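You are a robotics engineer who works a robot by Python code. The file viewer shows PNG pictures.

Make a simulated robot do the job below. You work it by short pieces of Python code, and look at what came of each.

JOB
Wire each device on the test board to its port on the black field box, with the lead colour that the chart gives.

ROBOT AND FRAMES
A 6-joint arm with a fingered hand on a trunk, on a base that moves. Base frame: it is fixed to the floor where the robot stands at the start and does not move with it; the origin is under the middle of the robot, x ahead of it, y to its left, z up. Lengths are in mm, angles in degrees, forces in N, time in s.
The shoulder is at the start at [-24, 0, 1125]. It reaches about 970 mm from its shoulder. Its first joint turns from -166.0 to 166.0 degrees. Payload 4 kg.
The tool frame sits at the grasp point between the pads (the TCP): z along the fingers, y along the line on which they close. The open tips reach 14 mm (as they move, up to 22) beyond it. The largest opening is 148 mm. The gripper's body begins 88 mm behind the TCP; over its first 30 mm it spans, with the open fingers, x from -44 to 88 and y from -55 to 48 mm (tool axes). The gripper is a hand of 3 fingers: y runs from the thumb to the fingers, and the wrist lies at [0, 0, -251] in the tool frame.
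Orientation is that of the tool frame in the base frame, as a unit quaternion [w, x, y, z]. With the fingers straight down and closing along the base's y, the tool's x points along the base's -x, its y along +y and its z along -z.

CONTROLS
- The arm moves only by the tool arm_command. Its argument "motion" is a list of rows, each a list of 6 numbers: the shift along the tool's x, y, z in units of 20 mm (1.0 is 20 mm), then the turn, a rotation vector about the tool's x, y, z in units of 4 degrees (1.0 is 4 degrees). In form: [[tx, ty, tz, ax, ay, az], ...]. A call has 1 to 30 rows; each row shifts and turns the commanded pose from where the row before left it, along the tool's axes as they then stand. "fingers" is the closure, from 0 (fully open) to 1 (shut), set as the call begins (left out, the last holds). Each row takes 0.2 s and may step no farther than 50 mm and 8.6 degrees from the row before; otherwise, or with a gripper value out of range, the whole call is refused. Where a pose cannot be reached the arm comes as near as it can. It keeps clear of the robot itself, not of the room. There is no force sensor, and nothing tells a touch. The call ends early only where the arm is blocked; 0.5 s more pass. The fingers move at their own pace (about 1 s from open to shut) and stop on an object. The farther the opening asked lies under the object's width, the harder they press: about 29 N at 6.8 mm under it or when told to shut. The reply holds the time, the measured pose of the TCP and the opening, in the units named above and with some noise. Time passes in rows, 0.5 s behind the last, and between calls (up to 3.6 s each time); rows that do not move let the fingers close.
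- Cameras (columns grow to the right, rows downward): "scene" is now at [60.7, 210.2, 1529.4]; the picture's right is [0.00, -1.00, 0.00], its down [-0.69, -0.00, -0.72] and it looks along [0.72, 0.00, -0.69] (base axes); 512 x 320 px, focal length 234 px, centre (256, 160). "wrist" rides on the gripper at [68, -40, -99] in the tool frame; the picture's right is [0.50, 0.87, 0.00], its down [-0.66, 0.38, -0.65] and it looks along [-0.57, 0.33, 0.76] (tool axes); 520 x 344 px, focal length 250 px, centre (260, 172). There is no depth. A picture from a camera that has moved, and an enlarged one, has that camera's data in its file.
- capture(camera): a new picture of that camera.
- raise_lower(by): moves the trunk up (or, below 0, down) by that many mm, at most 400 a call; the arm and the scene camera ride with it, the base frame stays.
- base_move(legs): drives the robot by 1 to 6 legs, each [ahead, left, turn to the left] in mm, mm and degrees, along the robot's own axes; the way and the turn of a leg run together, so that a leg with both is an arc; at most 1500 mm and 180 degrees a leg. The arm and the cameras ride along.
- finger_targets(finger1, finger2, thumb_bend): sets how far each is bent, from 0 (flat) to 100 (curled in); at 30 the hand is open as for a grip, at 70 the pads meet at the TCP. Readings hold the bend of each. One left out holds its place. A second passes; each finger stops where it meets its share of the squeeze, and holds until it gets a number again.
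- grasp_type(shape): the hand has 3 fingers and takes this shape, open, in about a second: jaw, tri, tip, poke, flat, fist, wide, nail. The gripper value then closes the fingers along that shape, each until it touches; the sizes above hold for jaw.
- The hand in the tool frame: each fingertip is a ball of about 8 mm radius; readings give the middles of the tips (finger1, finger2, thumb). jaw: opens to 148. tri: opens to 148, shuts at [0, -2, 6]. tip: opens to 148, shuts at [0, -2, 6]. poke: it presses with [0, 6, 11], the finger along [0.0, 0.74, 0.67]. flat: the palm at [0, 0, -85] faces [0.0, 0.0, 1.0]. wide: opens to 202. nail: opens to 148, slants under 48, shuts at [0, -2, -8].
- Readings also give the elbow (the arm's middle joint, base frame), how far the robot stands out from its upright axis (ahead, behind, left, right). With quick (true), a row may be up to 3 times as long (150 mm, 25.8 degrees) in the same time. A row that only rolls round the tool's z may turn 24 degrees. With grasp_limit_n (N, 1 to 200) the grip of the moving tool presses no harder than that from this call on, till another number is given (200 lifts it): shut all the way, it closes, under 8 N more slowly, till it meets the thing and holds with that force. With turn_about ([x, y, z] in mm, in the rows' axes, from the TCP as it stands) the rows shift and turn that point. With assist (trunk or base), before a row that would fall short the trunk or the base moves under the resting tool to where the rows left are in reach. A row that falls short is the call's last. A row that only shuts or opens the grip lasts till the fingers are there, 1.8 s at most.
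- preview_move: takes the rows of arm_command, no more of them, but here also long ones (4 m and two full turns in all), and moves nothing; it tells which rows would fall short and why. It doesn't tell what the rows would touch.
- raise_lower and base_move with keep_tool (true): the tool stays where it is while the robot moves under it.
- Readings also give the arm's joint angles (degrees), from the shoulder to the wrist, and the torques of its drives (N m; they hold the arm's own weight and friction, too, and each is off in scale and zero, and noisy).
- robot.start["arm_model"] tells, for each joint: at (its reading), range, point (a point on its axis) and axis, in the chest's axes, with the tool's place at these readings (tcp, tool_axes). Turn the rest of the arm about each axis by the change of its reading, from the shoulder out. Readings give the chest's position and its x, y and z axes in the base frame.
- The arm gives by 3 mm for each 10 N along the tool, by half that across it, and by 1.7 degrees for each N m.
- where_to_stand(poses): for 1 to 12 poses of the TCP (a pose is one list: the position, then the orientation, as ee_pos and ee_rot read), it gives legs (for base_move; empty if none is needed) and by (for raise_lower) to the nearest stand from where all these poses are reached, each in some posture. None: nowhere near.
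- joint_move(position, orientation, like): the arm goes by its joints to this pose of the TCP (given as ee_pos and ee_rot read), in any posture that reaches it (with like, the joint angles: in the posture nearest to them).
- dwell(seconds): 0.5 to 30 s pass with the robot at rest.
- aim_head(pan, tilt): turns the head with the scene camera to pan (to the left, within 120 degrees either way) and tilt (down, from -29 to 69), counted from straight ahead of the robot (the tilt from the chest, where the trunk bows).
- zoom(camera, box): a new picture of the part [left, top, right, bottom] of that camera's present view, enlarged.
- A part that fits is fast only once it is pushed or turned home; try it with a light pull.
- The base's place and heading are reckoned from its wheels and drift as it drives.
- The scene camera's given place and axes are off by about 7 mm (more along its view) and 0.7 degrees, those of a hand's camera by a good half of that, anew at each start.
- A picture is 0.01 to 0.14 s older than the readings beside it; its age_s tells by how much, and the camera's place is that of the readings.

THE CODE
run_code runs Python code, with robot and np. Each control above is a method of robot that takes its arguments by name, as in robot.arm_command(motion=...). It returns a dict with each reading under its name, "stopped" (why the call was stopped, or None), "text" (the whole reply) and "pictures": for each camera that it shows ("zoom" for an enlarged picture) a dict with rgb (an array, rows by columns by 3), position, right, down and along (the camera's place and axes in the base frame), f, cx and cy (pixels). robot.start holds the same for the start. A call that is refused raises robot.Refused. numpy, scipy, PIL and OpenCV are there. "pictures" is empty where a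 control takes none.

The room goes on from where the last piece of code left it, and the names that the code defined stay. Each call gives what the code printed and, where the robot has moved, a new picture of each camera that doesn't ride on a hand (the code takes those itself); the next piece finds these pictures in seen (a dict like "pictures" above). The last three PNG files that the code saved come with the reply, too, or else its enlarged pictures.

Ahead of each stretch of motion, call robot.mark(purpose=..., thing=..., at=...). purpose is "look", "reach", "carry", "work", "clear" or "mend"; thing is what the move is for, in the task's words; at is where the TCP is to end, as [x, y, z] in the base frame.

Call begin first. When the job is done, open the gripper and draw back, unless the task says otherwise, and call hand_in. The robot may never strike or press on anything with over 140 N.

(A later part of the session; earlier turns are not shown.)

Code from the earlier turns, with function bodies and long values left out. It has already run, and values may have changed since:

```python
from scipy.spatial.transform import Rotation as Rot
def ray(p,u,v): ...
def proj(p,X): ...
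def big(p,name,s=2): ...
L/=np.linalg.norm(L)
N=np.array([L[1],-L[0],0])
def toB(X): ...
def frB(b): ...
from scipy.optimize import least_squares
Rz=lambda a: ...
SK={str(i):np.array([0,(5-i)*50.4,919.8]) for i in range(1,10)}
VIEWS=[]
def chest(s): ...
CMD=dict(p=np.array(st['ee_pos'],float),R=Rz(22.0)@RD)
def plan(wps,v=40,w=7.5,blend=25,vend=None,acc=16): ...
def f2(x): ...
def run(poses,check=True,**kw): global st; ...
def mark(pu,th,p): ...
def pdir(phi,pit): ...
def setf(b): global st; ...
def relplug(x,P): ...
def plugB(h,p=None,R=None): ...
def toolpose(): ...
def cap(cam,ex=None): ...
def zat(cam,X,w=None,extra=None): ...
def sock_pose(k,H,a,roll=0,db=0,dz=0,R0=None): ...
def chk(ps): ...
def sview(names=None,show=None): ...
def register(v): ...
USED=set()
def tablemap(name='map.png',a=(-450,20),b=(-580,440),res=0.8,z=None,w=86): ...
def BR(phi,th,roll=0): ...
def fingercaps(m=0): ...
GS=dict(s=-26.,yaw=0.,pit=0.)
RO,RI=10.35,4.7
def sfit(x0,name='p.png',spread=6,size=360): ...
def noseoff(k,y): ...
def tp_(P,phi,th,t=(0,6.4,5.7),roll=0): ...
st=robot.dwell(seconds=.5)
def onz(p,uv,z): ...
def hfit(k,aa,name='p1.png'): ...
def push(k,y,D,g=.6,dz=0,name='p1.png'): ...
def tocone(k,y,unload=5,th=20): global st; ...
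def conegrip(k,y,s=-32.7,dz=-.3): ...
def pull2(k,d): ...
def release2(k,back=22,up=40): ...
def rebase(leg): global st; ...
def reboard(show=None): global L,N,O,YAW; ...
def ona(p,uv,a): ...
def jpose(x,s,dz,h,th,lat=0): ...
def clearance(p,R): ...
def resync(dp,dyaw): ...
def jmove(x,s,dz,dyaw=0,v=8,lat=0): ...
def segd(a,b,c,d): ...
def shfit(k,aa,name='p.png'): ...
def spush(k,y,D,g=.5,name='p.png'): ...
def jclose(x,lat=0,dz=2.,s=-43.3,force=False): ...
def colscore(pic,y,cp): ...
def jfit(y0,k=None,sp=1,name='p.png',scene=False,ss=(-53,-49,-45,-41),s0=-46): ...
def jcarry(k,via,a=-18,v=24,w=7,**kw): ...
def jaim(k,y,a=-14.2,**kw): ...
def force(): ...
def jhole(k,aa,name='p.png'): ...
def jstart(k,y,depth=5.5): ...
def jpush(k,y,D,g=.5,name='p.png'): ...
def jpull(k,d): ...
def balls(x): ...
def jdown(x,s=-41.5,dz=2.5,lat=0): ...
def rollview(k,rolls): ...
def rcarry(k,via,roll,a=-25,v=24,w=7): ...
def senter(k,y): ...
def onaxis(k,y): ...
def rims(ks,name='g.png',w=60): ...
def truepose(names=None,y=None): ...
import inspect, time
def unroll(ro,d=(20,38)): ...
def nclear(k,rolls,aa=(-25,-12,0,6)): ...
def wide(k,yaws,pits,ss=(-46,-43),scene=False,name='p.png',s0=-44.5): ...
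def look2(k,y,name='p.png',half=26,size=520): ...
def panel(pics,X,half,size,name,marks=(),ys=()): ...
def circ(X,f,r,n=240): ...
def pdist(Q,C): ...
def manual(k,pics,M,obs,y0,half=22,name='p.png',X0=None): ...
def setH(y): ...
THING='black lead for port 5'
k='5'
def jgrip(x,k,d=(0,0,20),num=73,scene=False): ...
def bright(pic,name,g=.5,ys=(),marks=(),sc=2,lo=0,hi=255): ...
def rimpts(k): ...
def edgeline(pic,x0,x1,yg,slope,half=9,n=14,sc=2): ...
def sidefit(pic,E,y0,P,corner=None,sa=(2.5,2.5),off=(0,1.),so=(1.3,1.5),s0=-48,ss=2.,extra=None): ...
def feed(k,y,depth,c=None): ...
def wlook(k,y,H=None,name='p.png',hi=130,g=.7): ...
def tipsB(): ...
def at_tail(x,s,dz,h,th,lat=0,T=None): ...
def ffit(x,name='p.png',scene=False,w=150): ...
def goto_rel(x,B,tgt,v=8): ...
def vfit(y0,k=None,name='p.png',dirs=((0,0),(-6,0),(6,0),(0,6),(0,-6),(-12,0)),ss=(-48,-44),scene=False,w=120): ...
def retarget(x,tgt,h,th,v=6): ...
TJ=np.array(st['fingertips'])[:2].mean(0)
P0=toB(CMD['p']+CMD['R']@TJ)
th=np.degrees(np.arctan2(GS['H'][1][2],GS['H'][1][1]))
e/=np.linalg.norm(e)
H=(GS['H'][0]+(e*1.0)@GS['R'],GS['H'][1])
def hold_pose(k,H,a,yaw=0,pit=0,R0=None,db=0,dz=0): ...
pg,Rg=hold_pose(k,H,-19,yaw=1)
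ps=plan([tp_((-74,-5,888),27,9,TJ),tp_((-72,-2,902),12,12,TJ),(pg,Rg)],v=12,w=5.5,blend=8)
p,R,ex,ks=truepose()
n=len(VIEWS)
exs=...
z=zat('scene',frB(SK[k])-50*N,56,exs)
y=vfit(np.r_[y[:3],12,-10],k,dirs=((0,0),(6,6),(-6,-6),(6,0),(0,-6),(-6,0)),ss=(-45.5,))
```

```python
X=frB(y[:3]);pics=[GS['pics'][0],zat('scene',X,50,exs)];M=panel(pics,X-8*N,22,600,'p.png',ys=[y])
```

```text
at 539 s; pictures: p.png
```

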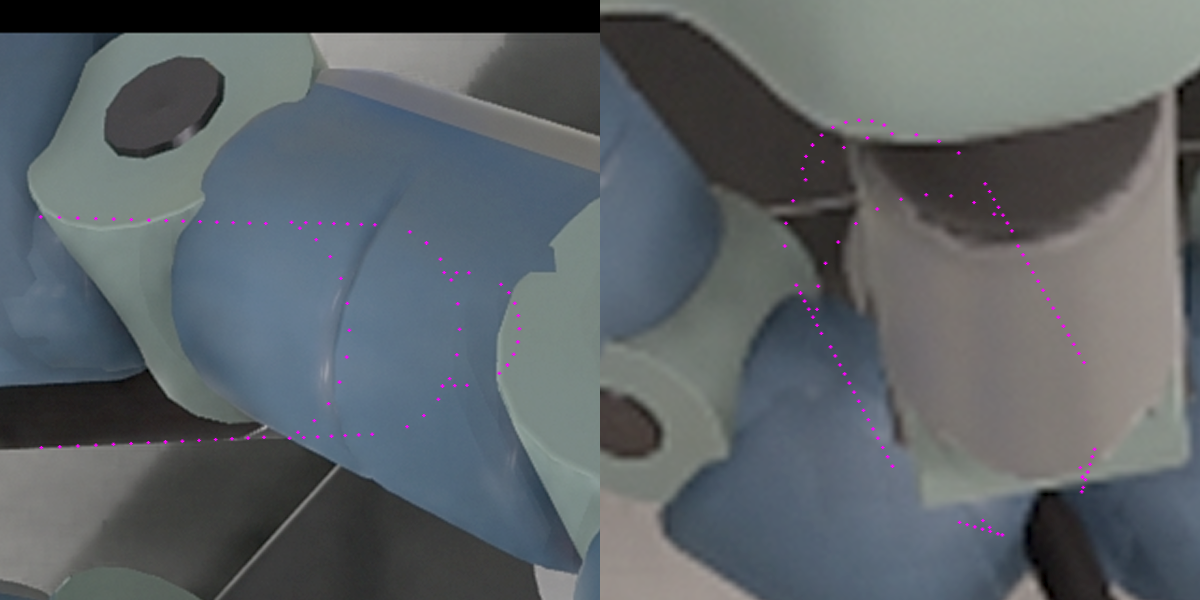

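```python
def manual(k,pics,M,obs,y0,half=22,prior=(-45.6,1.0,2.5),sp=(2,1.5,1.5),ssh=.6):
    p_,R_,ex,ks=truepose();P=p_+R_@np.array(st['fingertips'])[:2].mean(0)
    def res(z):
        y=z[:5];X=frB(y[:3]);f=pdir(*y[3:5]);r=[]
        for i,(p,(c,s,size),ob) in enumerate(zip(pics,M,obs)):
            px=size/2/half;pr=lambda P:(proj(p,P)-c)*s+size/2+z[5+2*i:7+2*i]*px
            for key,Q in ob.items():
                Q=np.array(Q,float)
                if key=='rim': r.append(pdist(Q,pr(circ(frB(SK[k]),N,RO)))/px/.15)
                elif key=='front': r.append(pdist(Q,pr(circ(X,f,7.7)))/px/.2)
                elif key=='rear': r.append(pdist(Q,pr(circ(X-11.1*f,f,7.75)))/px/.2)
                elif key=='nose': r.append(pdist(Q,pr(circ(X+10.6*f,f,4.1)))/px/.2)
                else:
                    for q in Q:
                        o,d=ray(p,*((q-size/2-z[5+2*i:7+2*i]*px)/s+c));n=np.cross(d,f);r.append([(abs((X-o)@n)/np.linalg.norm(n)-7.75)/.15])
        return np.r_[np.concatenate(r),z[5:]/ssh,(y-y0)/[8,8,8,15,15],(relplug(y,P)-prior)/sp]
    s=least_squares(res,np.r_[y0,np.zeros(2*len(pics))]);y=s.x[:5]
    print(ks,'ring',f2(y[:3]-SK[k]),'ang',y[3:].round(1),'nose',f2(noseoff(k,y)),'shift',s.x[5:].round(1),'rms',np.sqrt((s.fun**2).mean()).round(2),'sd',np.sqrt(np.diag(np.linalg.pinv(s.jac.T@s.jac)))[:5].round(1),'P',relplug(y,P).round(1))
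    f=pdir(*y[3:5])@R_;GS.update(p=p_,R=R_,y=y,H=((frB(y[:3])-p_)@R_,f),s=relplug(y,P)[0]);print('in hand yaw %.1f tilt %.1f'%(np.degrees(np.arcsin(f[0])),np.degrees(np.arctan2(f[2],f[1]))));return y
obs=[dict(side=[(10,448),(100,444),(200,439),(240,437)],rear=[(250,434),(266,426)]),dict(front=[(255,222),(246,245),(245,262)],side=[(250,290),(260,311)])]
y1=manual(k,pics,M,obs,np.r_[y[:3]+[0,-4,-4],4,-18]);_=panel(pics,X-8*N,22,600,'p.png',ys=[y1])
```

```text
[] ring [-28.56, 1.74, -11.49] ang [  5.  -17.9] nose [-18.14, 2.64, -14.88] shift [-0.1 -0.3  0.1 -0.3] rms 0.25 sd [1.  0.6 1.  1.5 1.4] P [-45.7   1.4   2.9]
in hand yaw 4.9 tilt 30.3
at 539 s; pictures: p.png
```

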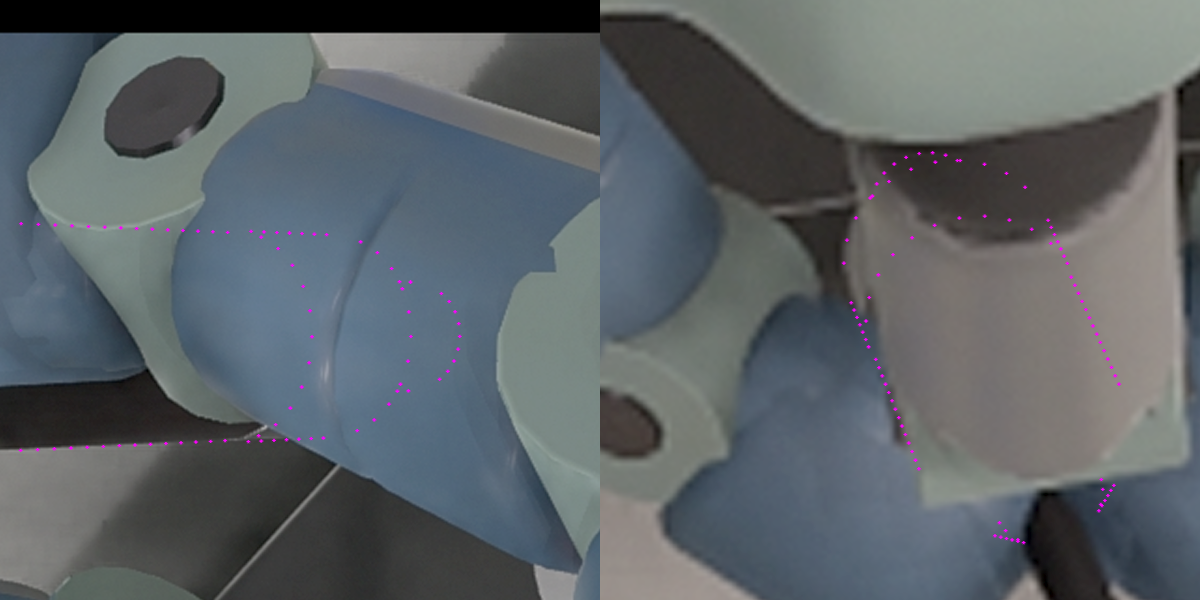

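```python
def nose_pose(H,Rg,a,db=0,dz=0):
    return frB(SK[k]+[a,db,dz])-Rg@(H[0]+10.9*H[1])-(GS['p']-CMD['p'])*0,Rg
H=GS['H'];Rg=Rz(-4)@Rot.from_rotvec(N*np.radians(14)).as_matrix()@Rot.from_rotvec(-L*np.radians(7)).as_matrix()@CMD['R'];f=(Rg@H[1])@Rz(YAW);print(np.degrees(np.arctan2(f[1],f[0])),np.degrees(np.arcsin(f[2])))
pg,Rg=nose_pose(H,Rg,-5.5,db=.8,dz=-.8);p,R=toolpose();print([toB(pg+Rg@((c[1]-p)@R)).round().tolist() for c in fingercaps(0)])
mark('work',THING,pg+16*N);run(plan([(pg,Rg)],v=7,w=4.5));p,R=toolpose();y0=plugB(H,p,R);print(st['fingertips'],st['bend'])
def look2(k,y,half=24,name='p.png',w=120,marks=True):
    p,R,ex,ks=truepose(None,y);n=len(VIEWS);exs=None
    if sview([q for q in SK if q not in USED and q!=k]): exs,_=register(VIEWS[-1])
    del VIEWS[n:];X=frB(y[:3])-10*pdir(*y[3:5]);pics=[zat('wrist',X,w,ex),zat('scene',X,50,exs)];M=panel(pics,X,half,600,name,ys=[y],marks=rimpts(k) if marks else ());print(ks,'ring',f2(y[:3]-SK[k]),y[3:].round(1),'nose',f2(noseoff(k,y)));return pics,M
pics,M=look2(k,y0)
```

```text
3.3712867070862598 -9.259449294401932
[[-41.0, 27.0, 968.0], [-52.0, 22.0, 932.0], [-61.0, 7.0, 917.0], [-47.0, -55.0, 948.0], [-54.0, -32.0, 919.0], [-61.0, -10.0, 914.0], [-89.0, -6.0, 940.0], [-54.0, -10.0, 945.0], [-42.0, -15.0, 963.0]]
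t 540.1 rows 4 at [-54.15, -5.13, 917.6] err [0.48, -2.65, 0.96] [-0.14, 0.13, 0.02] q [-12, 25, 80, 8, 42, 13]
[[8.1, -14.1, -4.2], [-8.0, -13.7, -4.5], [0.2, 28.1, -41.4]] [76.0, 75.0, 100.0]
['4:21', 'DOCK:31', 0.04] ring [-15.79, -2.5, 1.82] [ 3.4 -9.4] nose [-4.96, -1.86, 0.02]
at 540 s; pictures: scene, p.png
```

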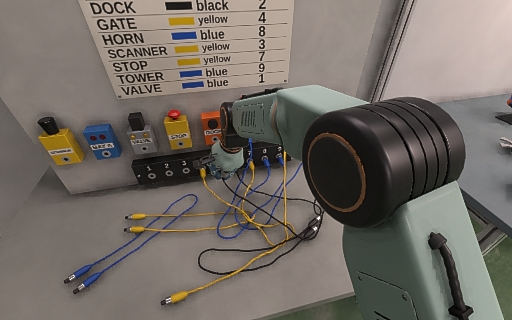

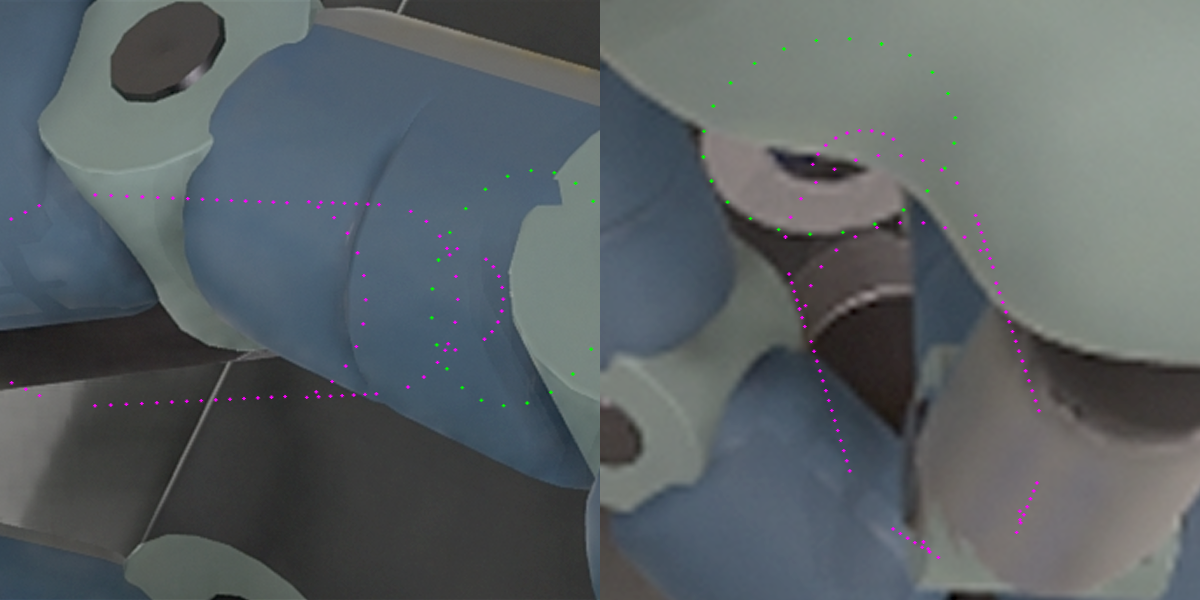

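```python
obs=[dict(side=[(10,388),(100,377),(200,366),(262,359)],rear=[(242,358),(260,351)]),dict(front=[(305,237),(270,234),(240,245),(212,268),(196,295)],rear=[(308,288),(270,290),(240,305),(213,338)],rim=[(103,150),(120,198),(150,222),(210,236),(290,213)])]
Xc=frB(y0[:3])-10*pdir(*y0[3:5]);y=manual(k,pics,M,obs,np.r_[y0[:3]+[-7,0,-4],5,-14],half=24);_=panel(pics,Xc,24,600,'p.png',ys=[y])
```

```text
['4:20', 'DOCK:31', 0.04] ring [-23.06, -1.88, -0.87] ang [  1.5 -17.3] nose [-12.56, -1.61, -4.13] shift [-0.2 -0.5 -0.2  0. ] rms 0.72 sd [1.  0.2 0.9 0.6 0.6] P [-48.4  -0.8   0.4]
in hand yaw 1.1 tilt 37.4
at 540 s; pictures: p.png
```

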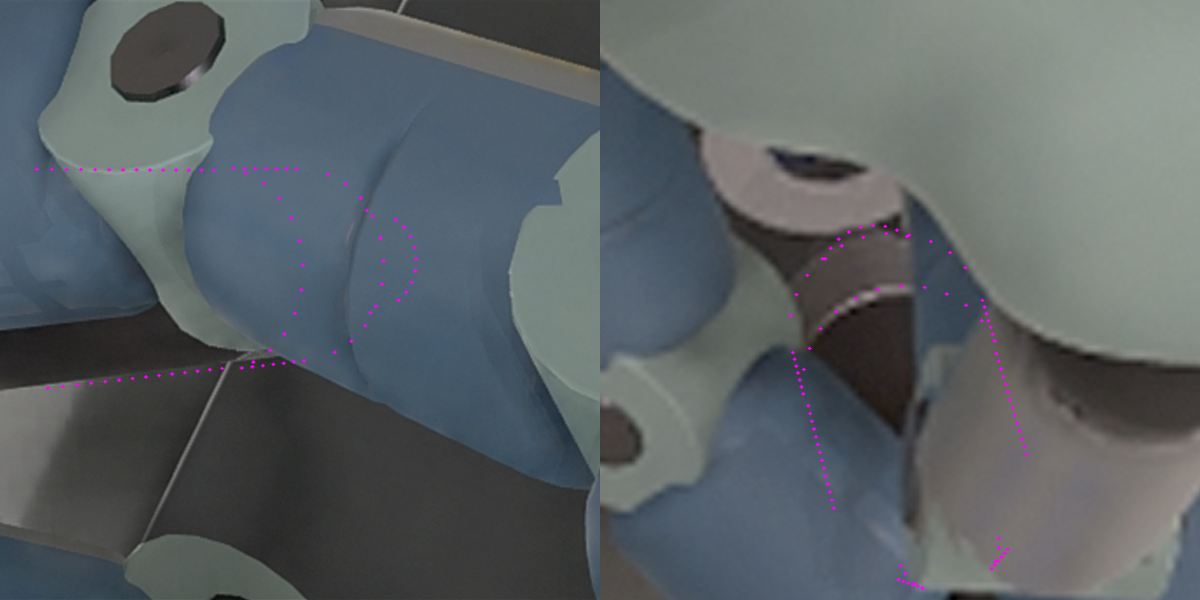

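```python
H=GS['H'];o=noseoff(k,y);GS['tq']=np.array(st['joint torques']);p0=CMD['p'].copy();R0=CMD['R'];c=-o[1]*L-[0,0,o[2]]
run([(p0+3*N+c*.5,R0),(p0+6.5*N+c,R0),(p0+(-3-o[0])*N+c,R0)]);p,R=toolpose();y0=plugB(H,p,R);print(st['fingertips'],st['bend'],force());pics,M=look2(k,y0);Xc=frB(y0[:3])-10*pdir(*y0[3:5])
```

```text
t 541.0 rows 3 at [-44.28, -1.76, 920.5] err [0.49, -0.69, -0.35] [-0.06, 0.31, 0.16] q [-12, 26, 77, 7, 44, 14]
[[8.1, -14.1, -4.2], [-7.1, -14.1, -4.3], [-0.1, 27.9, -38.8]] [76.0, 76.0, 100.0] [ 0.4 -0.   0.2]
['4:23', 'DOCK:28', 0.02] ring [-12.81, 1.31, 1.59] [  1.6 -17.4] nose [-2.32, 1.6, -1.7]
at 541 s; pictures: scene, p.png
```

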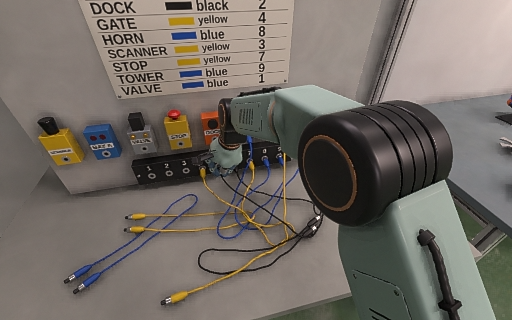

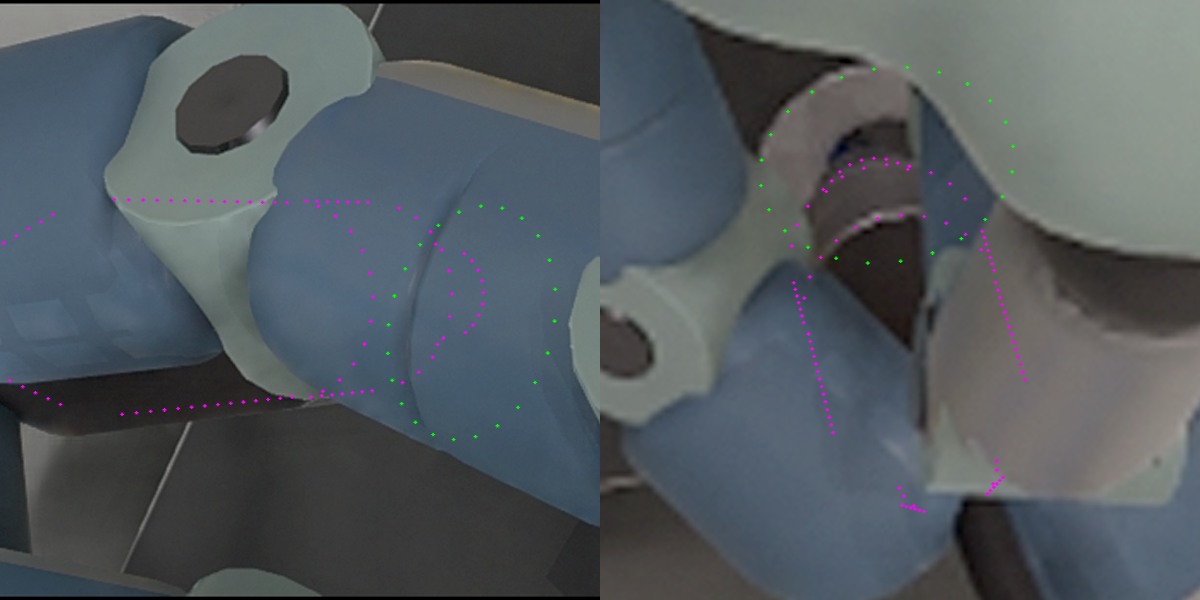

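```python
obs=[dict(side=[(75,435),(130,428),(180,421),(240,413),(296,406)],rear=[(305,404),(320,398)]),dict(front=[(310,163),(270,157),(240,167),(215,192),(203,225)],rear=[(315,213),(280,213),(245,230),(220,258)],rim=[(161,152),(178,113),(215,80),(262,64),(168,210)])]
y=manual(k,pics,M,obs,y0,half=24,prior=(-46.5,.5,1.8));_=panel(pics,Xc,24,600,'p.png',ys=[y])
q=pics[0];c,s,size=M[0];o,d=ray(q,*((np.array([62,436])-300)/s+c));f=pdir(*y[3:5]);print('corner s',np.linalg.lstsq(np.c_[f,-d],o-frB(y[:3]),rcond=None)[0][0])
```

```text
['4:22', 'DOCK:27', 0.02] ring [-14.33, 1.0, 2.82] ang [  2.8 -17. ] nose [-3.82, 1.52, -0.4] shift [ 0.1 -0.1 -0.2 -0.5] rms 0.82 sd [1.1 0.2 0.9 0.6 0.6] P [-47.9  -0.3   1.1]
in hand yaw 2.3 tilt 37.3
corner s -36.76368794539408
at 541 s; pictures: p.png
```

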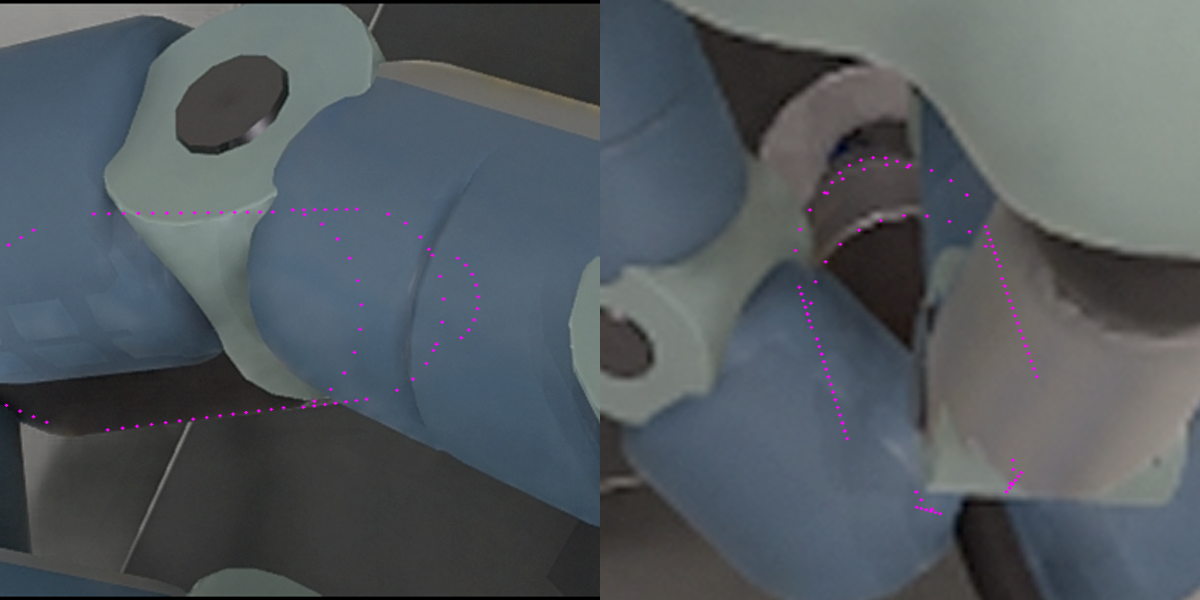

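```python
H=GS['H'];p0=CMD['p'].copy();R0=CMD['R'];c=-1.2*L+[0,0,.5]
run([(p0+1*N+c,R0),(p0+3.5*N+c,R0),(p0+5.5*N+c-[0,0,.3],R0),(p0+7.5*N+c-[0,0,1],R0)]);p,R=toolpose();y0=plugB(H,p,R);print(st['fingertips'],st['bend'],force());pics,M=look2(k,y0);Xc=frB(y0[:3])-10*pdir(*y0[3:5])
```

```text
t 542.1 rows 4 at [-38.23, -3.33, 921.3] err [-0.18, -1.18, 0.77] [0.04, 0.12, 0.13] q [-12, 27, 75, 7, 44, 13]
[[7.3, -15.1, -5.2], [-6.9, -14.9, -3.4], [-0.1, 27.9, -38.8]] [76.0, 76.0, 100.0] [ 0.8 -0.1  1. ]
['4:21', 'DOCK:23', 0.04] ring [-6.69, 0.6, 2.13] [  2.8 -16.8] nose [3.82, 1.12, -1.06]
at 542 s; pictures: scene, p.png
```

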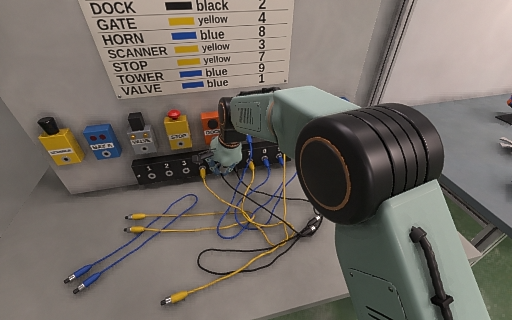

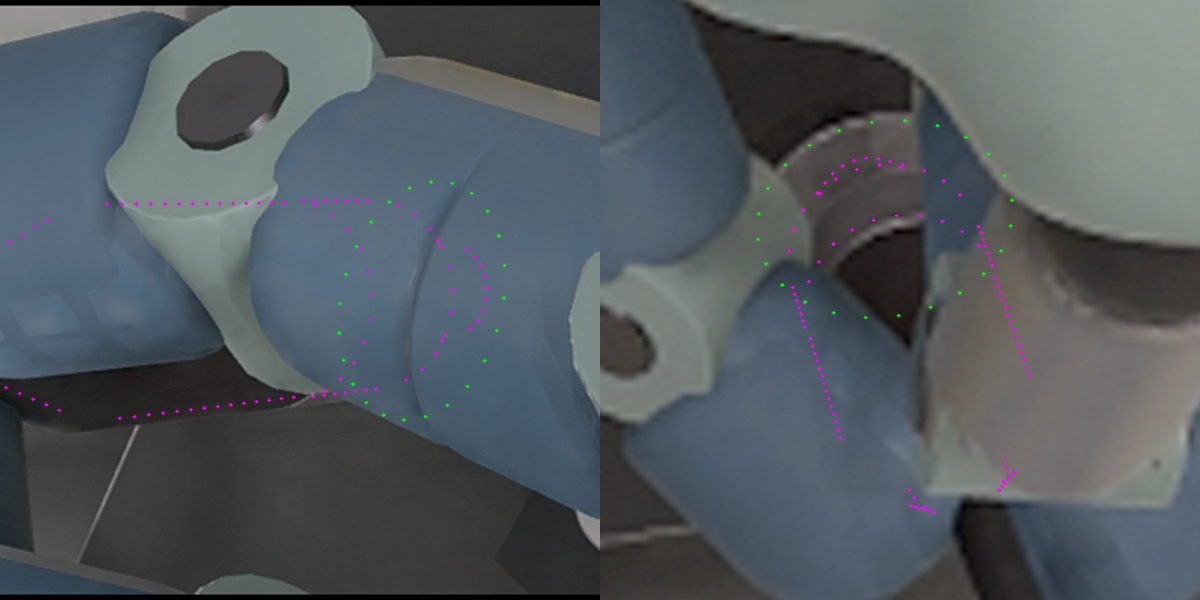

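```python
def swing(d,rot,n=5,ease=None):
    """move the pinch by d (board axes) while the hand turns about it by rot (roll, tilt, yaw)"""
    T=np.array(st['fingertips'])[:2].mean(0);R0=CMD['R'];c=CMD['p']+R0@T;ps=[]
    for u in np.arange(1,n+1)/n:
        Q=Rz(rot[2]*u)@Rot.from_rotvec(N*np.radians(rot[0]*u)).as_matrix()@Rot.from_rotvec(-L*np.radians(rot[1]*u)).as_matrix();Rg=Q@R0
        ps.append((c+d[0]*(ease(u) if ease else u)*N+d[1]*u*L+[0,0,d[2]*u]-Rg@T,Rg))
    run(ps);print(st['fingertips'],st['bend'],'F',force())
p,R,ex,ks=truepose();print(f2(toB(p+R@np.array(st['fingertips'])[:2].mean(0))-SK[k]))
swing((3.5,1.8,-15),(-7,5,0));y0=np.r_[SK[k]+[-4.5,0,0],0,0];pics,M=look2(k,y0)
p,R,ex,ks=truepose();print(f2(toB(p+R@np.array(st['fingertips'])[:2].mean(0))-SK[k]))
```

```text
[-53.46, -2.55, 17.21]
t 543.8 rows 5 at [-35.11, -0.92, 908.5] err [-0.45, -0.33, 1.78] [0.25, -0.04, 0.03] q [-15, 27, 79, -6, 37, 23]
[[8.6, -15.8, -5.7], [-7.3, -16.3, -4.9], [-0.1, 27.9, -38.8]] [76.0, 76.0, 100.0] F [ 3.8 -0.2  0.4]
['4:24', 0.0] ring [-4.5, 0.0, 0.0] [0. 0.] nose [6.5, 0.0, 0.0]
[-51.16, 0.73, 3.22]
at 545 s; pictures: scene, p.png
```

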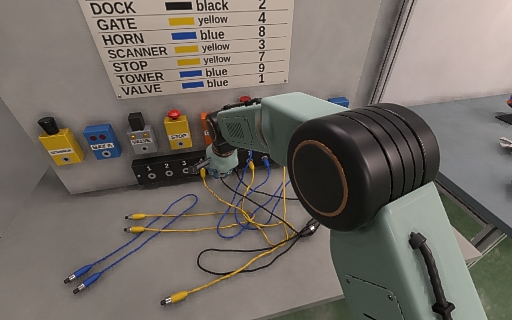

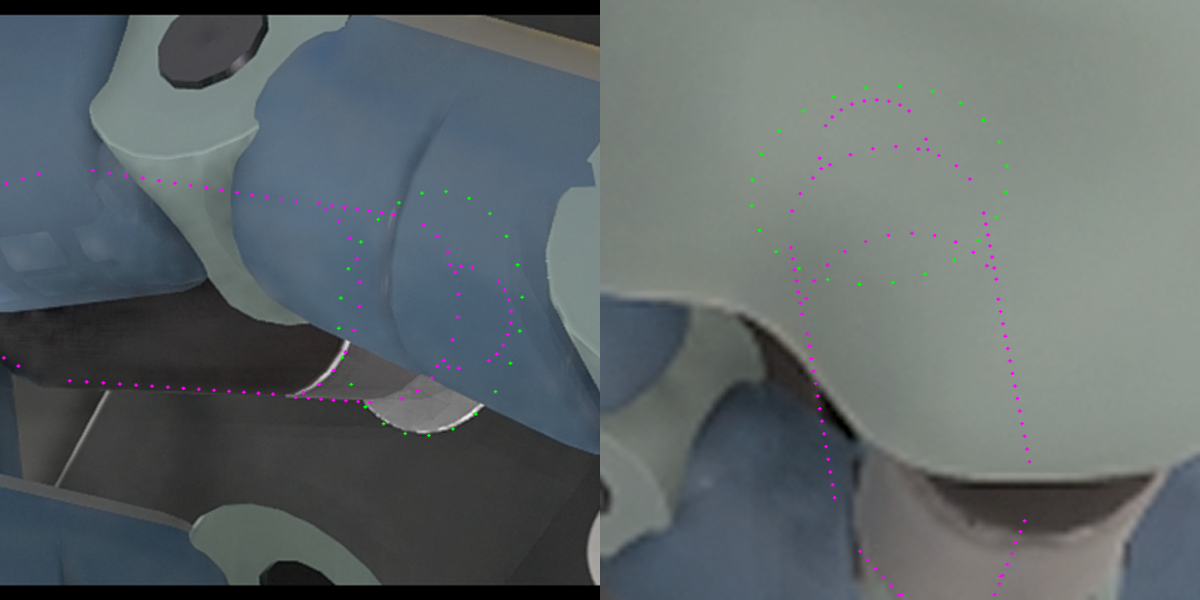

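```python
def wpic(k,y0,name='p.png',half=24):
    p,R,ex,ks=truepose(None,y0);X=frB(SK[k])-14*N;pics=[zat('wrist',X,110,ex)];M=panel(pics,X,half,700,name,ys=[y0],marks=rimpts(k));print(ks,'P',f2(toB(p+R@np.array(st['fingertips'])[:2].mean(0))-SK[k]));return pics,M
swing((10.5,-.4,-1.2),(0,0,0),n=4);pics,M=wpic(k,np.r_[SK[k]+[-.3,0,0],0,0])
```

```text
t 546.7 rows 4 at [-27.51, -1.06, 906.7] err [-3.71, -0.32, 1.3] [0.23, 0.12, -0.09] q [-15, 28, 77, -6, 38, 22]
[[7.7, -18.8, -7.2], [-8.5, -19.5, -5.8], [-0.1, 27.9, -38.8]] [77.0, 77.0, 100.0] F [11.4 -0.4  1.2]
['4:23', 0.0] P [-47.45, -0.66, 1.06]
at 554 s; pictures: scene, p.png
```

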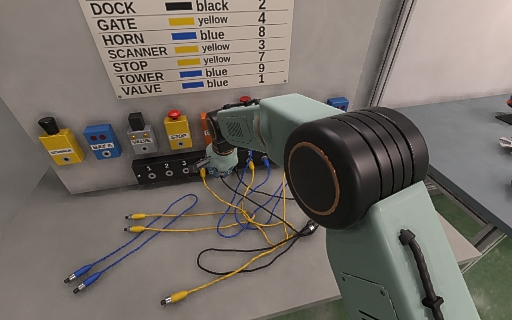

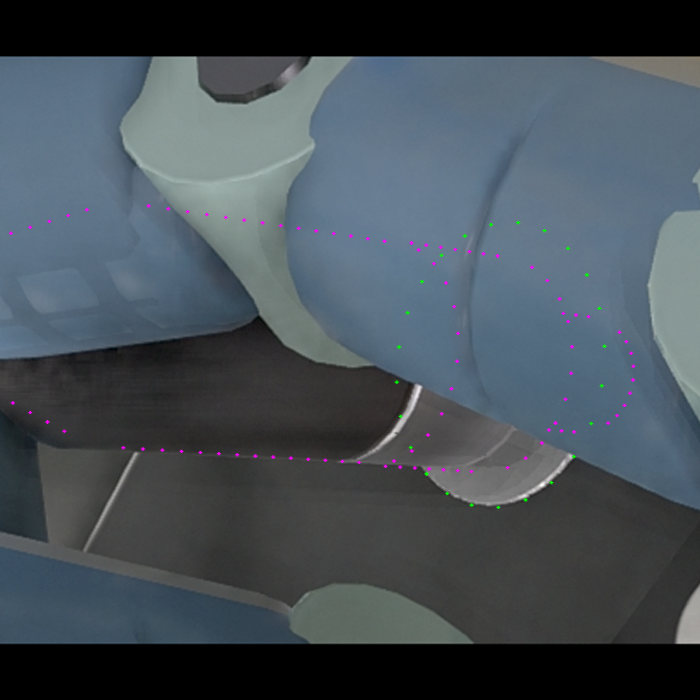

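```python
swing((7,0,.5),(0,1.5,0),n=3);pics,M=wpic(k,np.r_[SK[k]+[-.3,0,0],0,0]);print([toB(c[1]).round().tolist() for c in fingercaps(0)])
```

```text
t 558.6 rows 3 at [-22.35, -1.08, 907.8] err [-5.3, -0.62, 1.08] [-0.25, 0.39, 0.16] q [-15, 28, 77, -7, 37, 22]
[[7.7, -18.8, -7.2], [-8.5, -19.5, -5.8], [0.5, 28.1, -40.6]] [77.0, 77.0, 100.0] F [15.4 -0.9  1.3]
['4:24', 0.01] P [-42.63, -0.86, 0.88]
[[-16.0, 32.0, 954.0], [-31.0, 26.0, 916.0], [-42.0, 7.0, 907.0], [-19.0, -45.0, 944.0], [-33.0, -29.0, 907.0], [-42.0, -9.0, 904.0], [-58.0, -2.0, 928.0], [-24.0, -5.0, 937.0], [-15.0, -7.0, 957.0]]
at 559 s; pictures: scene, p.png
```

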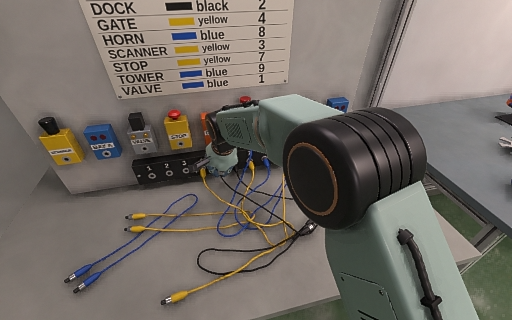

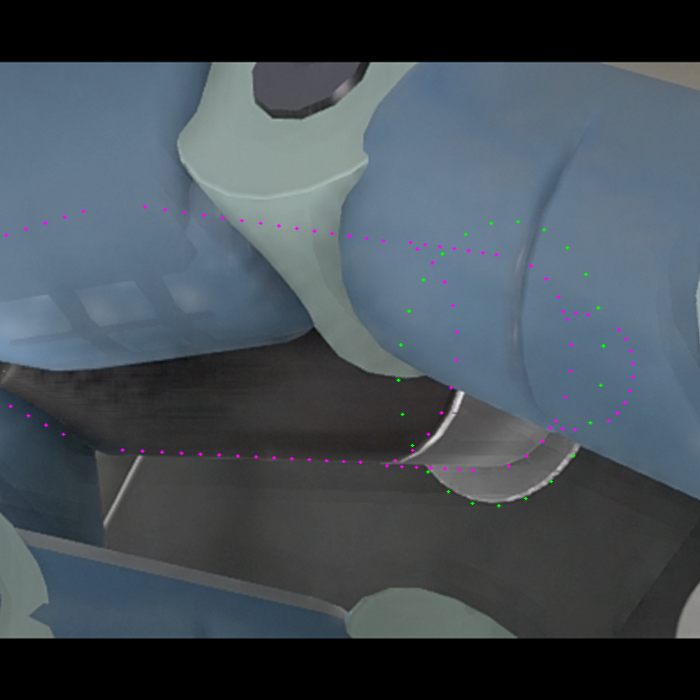

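```python
swing((-13,0,0),(0,0,0),n=3);pics,M=wpic(k,np.r_[SK[k]+[-.3,0,0],0,0])
```

```text
t 560.1 rows 3 at [-29.61, -2.26, 906.6] err [0.4, -1.4, -0.12] [-0.18, 0.1, 0.14] q [-15, 27, 79, -7, 35, 23]
[[8.3, -16.5, -4.9], [-7.3, -15.8, -4.9], [0.5, 28.1, -40.6]] [76.0, 76.0, 100.0] F [ 0.3 -0.7  0.8]
['4:21', 0.01] P [-45.3, -1.07, 0.99]
at 563 s; pictures: scene, p.png
```

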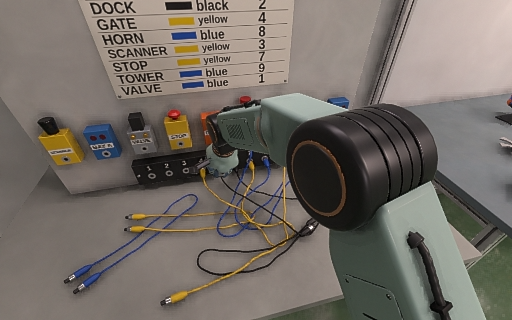

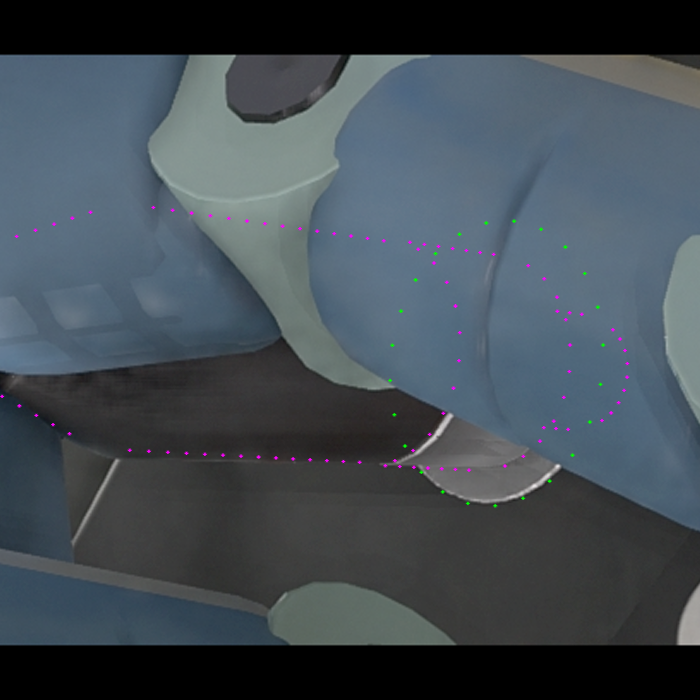

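```python
swing((-11,.5,0),(0,0,0),n=3);pics,M=wpic(k,np.r_[SK[k]+[-.3,0,0],0,0])
```

```text
t 564.0 rows 3 at [-36.82, -1.95, 906.4] err [3.85, -2.14, -0.15] [-0.06, -0.14, 0.03] q [-16, 26, 82, -8, 34, 24]
[[7.8, -11.5, -2.4], [-7.4, -11.5, -1.7], [0.5, 28.1, -40.6]] [75.0, 75.0, 100.0] F [-8.2  0.1  0.2]
['4:24', 0.0] P [-47.54, -0.98, 0.05]
at 564 s; pictures: scene, p.png
```

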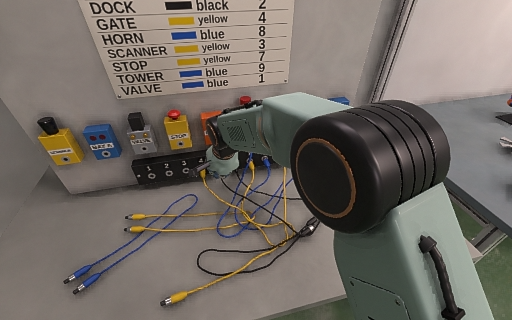

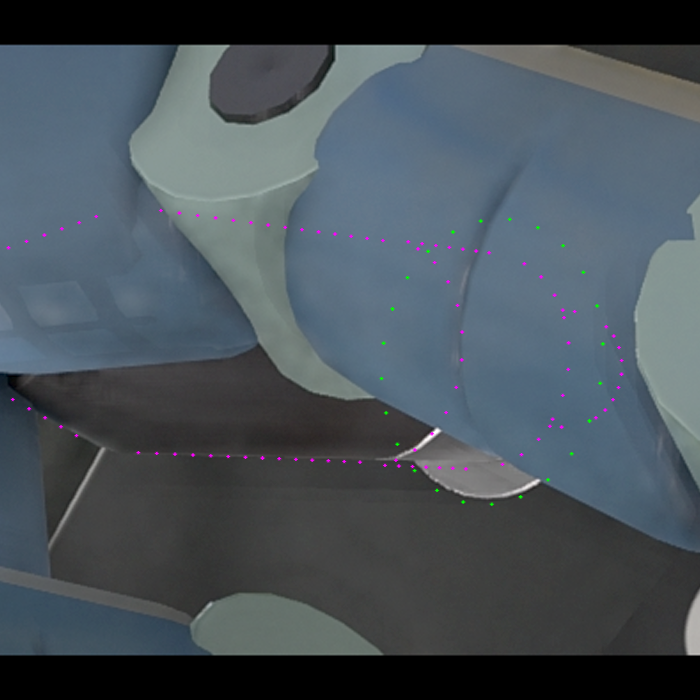

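```python
USED.add('5');mark('clear',THING,CMD['p']+[0,0,60]-60*N);setf([64,64,None])
TO=np.array([0,9.5,6.]);P0=toB(CMD['p']+CMD['R']@TO);print(P0)
ps=plan([tp_(P0+[-8,0,16],-4,25,TO,5),tp_((-95,5,955),-5,27,TO),tp_((-200,-20,985),-22,27,TO),tp_((-270,-170,975),-55,27,TO)],v=32,w=7.5,blend=14);chk(ps)
THING='black lead for port 2';k='2';mark('reach',THING,frB(np.array([-262,-215,860.])));run(ps);bright(cap('wrist'),'w.png',g=.8);big(cap('scene'),'s.png')
```

```text
bend [63.0, 64.0, 100.0] tips [[17.8, 10.3, 5.3], [-17.6, 10.1, 5.4], [-0.7, 27.9, -38.7]] 
[-29.4  -0.6 906. ]
q min [-29, -6, 81, -37, 37, 27, 0] max [-16, 25, 118, -10, 54, 93, 0]
t 568.5 rows 13 at [-276.95, -162.69, 975.7] err [0.09, -2.37, 0.44] [0.03, 0.25, -0.06] q [-17, -6, 118, -36, 54, 93]
at 568 s; pictures: scene, w.png, s.png
```

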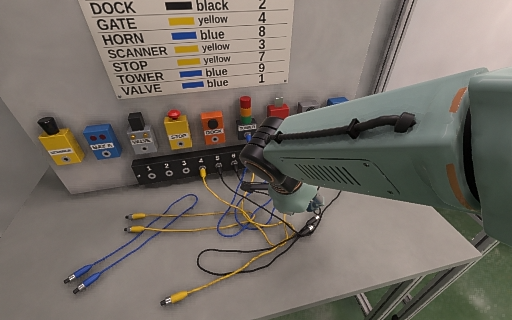

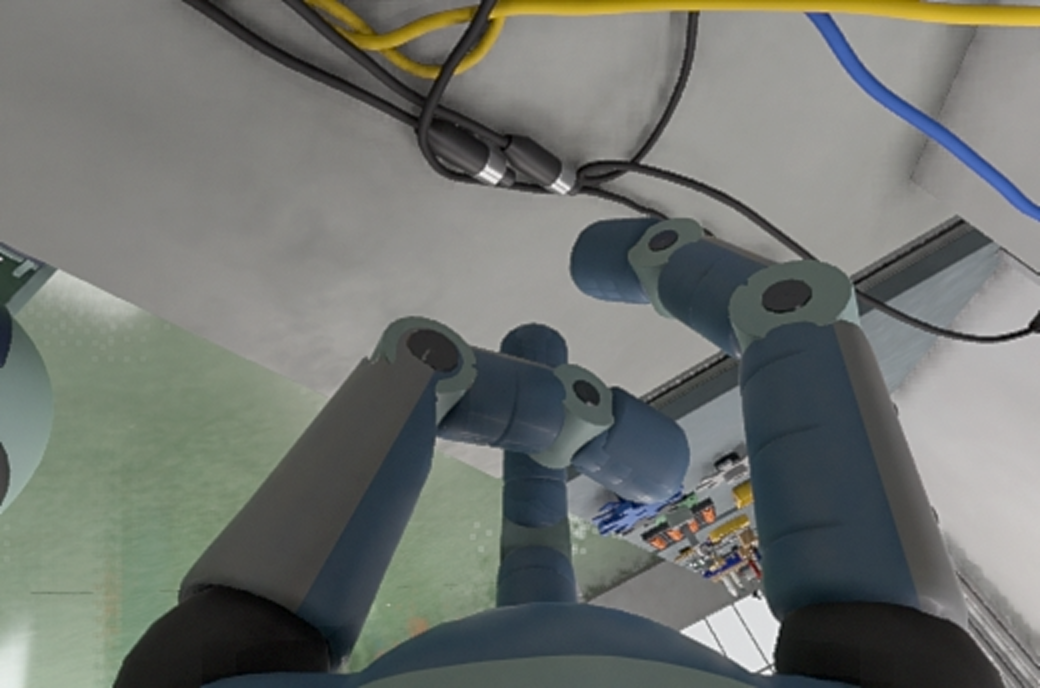

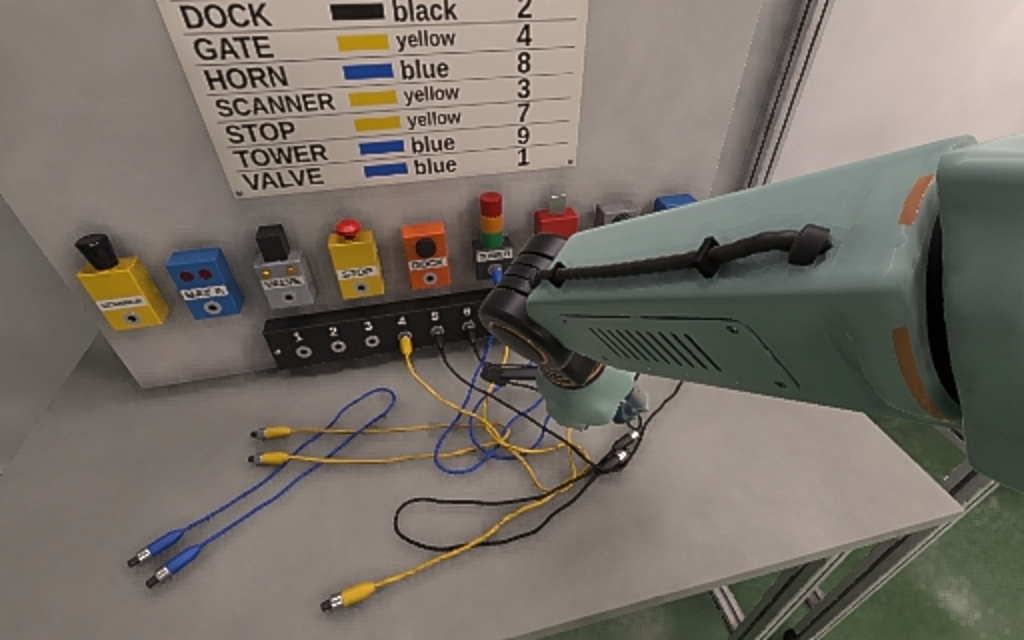

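```python
tablemap('map.png',a=(-450,0),b=(-460,400),res=.8);z=zat('scene',frB(np.array([-260,-225,857.])),60);bright(z,'s.png',g=.8);z=zat('wrist',frB(np.array([-255,-230,857.])),200);bright(z,'w.png',g=.8)
```

```text
at 568 s; pictures: map.png, s.png, w.png
```

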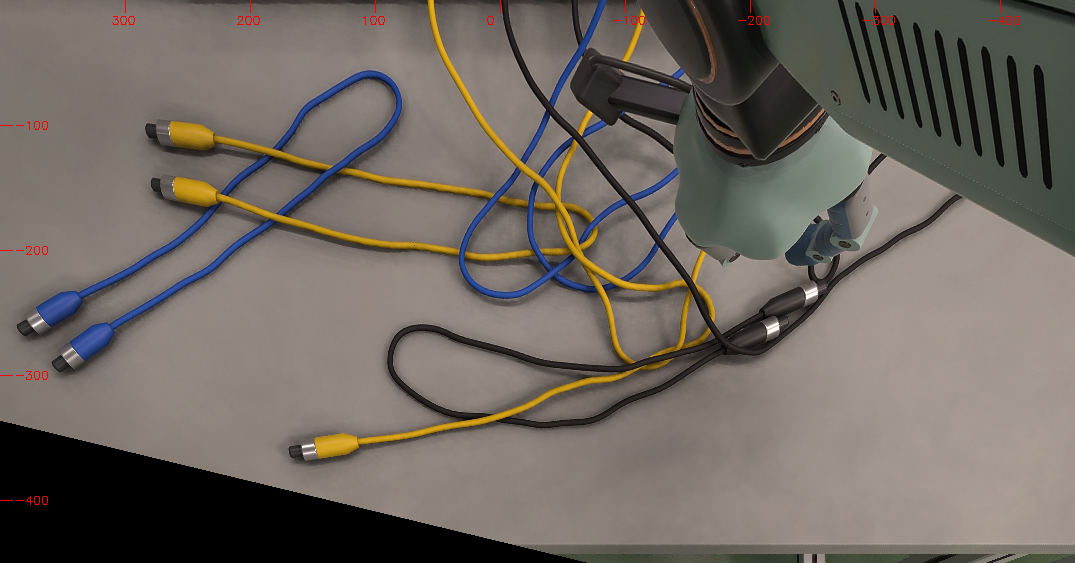

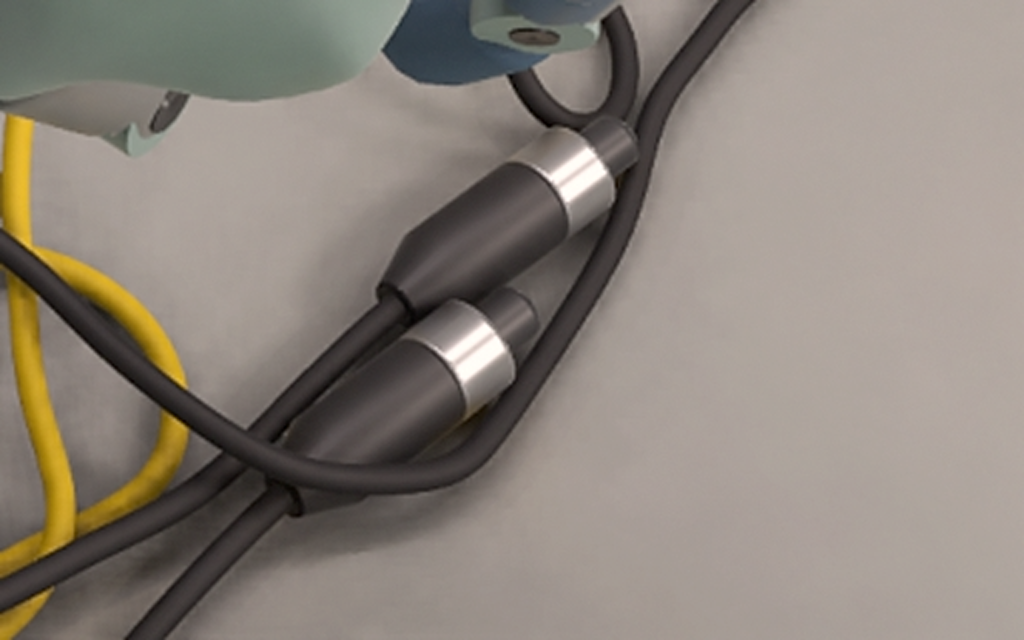

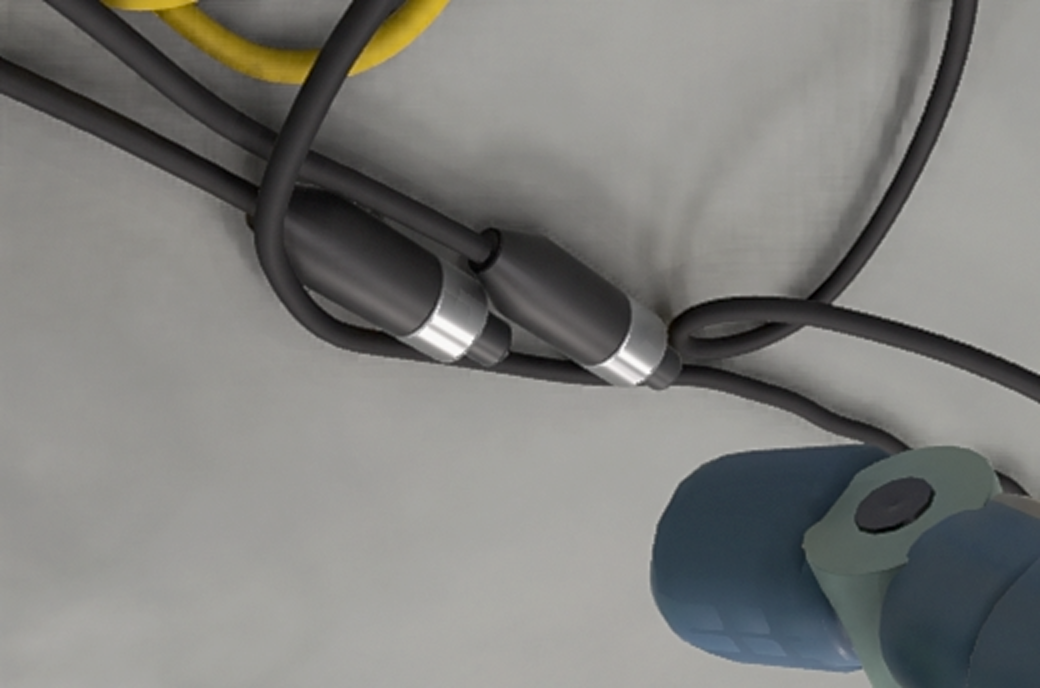

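```python
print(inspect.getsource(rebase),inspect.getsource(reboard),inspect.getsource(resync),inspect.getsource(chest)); print({q:st[q] for q in st if q not in('pictures','text')})
xY=sfit((-104,268,83),'p1.png',spread=4)
```

```text
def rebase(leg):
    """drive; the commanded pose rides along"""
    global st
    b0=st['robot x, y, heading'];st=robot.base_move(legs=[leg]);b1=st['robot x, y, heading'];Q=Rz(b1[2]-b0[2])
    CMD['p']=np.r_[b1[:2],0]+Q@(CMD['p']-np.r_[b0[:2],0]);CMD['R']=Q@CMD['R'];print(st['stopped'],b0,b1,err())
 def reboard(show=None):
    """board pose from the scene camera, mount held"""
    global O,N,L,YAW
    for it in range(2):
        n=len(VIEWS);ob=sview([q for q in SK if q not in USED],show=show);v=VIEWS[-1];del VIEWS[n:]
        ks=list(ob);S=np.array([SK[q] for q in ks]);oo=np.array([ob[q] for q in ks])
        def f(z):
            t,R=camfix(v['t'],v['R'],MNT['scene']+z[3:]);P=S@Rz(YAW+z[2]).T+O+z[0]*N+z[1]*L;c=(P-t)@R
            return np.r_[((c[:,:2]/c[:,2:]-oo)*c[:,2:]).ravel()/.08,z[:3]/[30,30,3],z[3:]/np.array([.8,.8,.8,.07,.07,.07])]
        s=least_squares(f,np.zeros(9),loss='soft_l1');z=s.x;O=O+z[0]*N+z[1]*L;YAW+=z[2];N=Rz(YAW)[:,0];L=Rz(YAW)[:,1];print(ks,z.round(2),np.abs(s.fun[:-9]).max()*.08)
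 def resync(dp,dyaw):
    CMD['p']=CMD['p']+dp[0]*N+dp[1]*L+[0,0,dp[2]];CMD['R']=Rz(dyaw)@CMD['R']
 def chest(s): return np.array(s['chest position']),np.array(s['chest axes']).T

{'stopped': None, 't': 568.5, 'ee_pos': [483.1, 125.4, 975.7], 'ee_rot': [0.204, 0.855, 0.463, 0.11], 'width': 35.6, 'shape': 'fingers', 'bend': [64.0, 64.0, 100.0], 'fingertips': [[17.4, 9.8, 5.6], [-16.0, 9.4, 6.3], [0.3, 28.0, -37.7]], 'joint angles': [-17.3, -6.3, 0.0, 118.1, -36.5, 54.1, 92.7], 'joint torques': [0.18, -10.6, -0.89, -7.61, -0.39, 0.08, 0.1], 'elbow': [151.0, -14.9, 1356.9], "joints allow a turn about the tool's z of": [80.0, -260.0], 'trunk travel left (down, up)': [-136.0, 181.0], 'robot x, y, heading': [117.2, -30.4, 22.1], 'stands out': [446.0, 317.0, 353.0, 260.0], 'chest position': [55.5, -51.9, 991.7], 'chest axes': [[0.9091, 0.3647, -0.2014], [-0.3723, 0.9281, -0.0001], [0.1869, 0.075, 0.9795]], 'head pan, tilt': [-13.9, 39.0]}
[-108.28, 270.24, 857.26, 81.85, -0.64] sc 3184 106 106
at 568 s; pictures: p1.png
```

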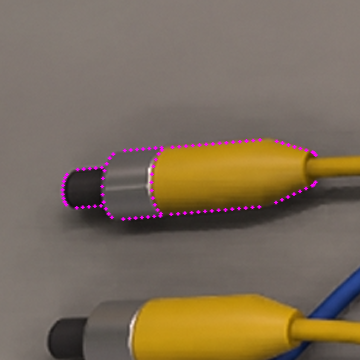

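```python
import glob,os
big(robot.start['pictures']['scene'],'s.png');print(toB(np.array([0,0,0.])),toB(np.array([117.2,-30.4,0])),[q for q in robot.start if q!='pictures']);print(sorted(glob.glob('*.png'),key=os.path.getmtime)[:40]);print(robot.start.get('stands out'),robot.start.get('text')[:1500])
```

```text
[-772.   -99.2    0. ] [-674.6 -171.     0. ] ['stopped', 'text', 't', 'ee_pos', 'ee_rot', 'width', 'shape', 'bend', 'fingertips', 'joint angles', 'joint torques', 'elbow', 'trunk travel left (down, up)', 'robot x, y, heading', 'stands out', 'chest position', 'chest axes', 'head pan, tilt', 'arm_model']
['a1.png', 'a2.png', 'a3.png', 'b1.png', 'b2.png', 'b3.png', 'm1.png', 'm2.png', 'm3.png', 'h1.png', 'x1.png', 'x2.png', 'x3.png', 'h3.png', 'h2.png', 'p0.png', 'c.png', 'g1.png', 'g2.png', 'w2.png', 'o.png', 'o2.png', 'w0.png', 'map0.png', 's0.png', 'p2.png', 's2.png', 'g.png', 't.png', 'q.png', 'p.png', 'map.png', 'w.png', 'p1.png', 's.png']
[401.0, 278.0, 334.0, 260.0] t: 0.0
ee_pos: [319.0, -133.4, 1368.3]
ee_rot: [0.0, 0.0, 1.0, 0.0]
width: 147.8
shape: jaw
bend: [30.0, 30.0, 30.0]
fingertips: [[71.3, 40.1, 6.3], [-71.0, 40.5, 6.1], [0.8, -82.1, 5.8]]
joint angles: [25.9, -6.5, 0.0, 75.7, 3.4, 103.9, -114.9]
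joint torques: [0.38, -8.47, -0.95, -7.69, -0.07, 0.01, 0.07]
elbow: [18.9, 2.2, 1500.1]
trunk travel left (down, up): [-275.0, 42.0]
robot x, y, heading: [-4.0, 2.3, 0.0]
stands out: [401.0, 278.0, 334.0, 260.0]
chest position: [-55.3, -0.3, 1129.4]
chest axes: [[0.9912, 0.0, -0.1322], [0.0, 1.0, 0.0], [0.1322, 0.0, 0.9912]]
head pan, tilt: [0.2, 43.6]
at 568 s; pictures: s.png
```

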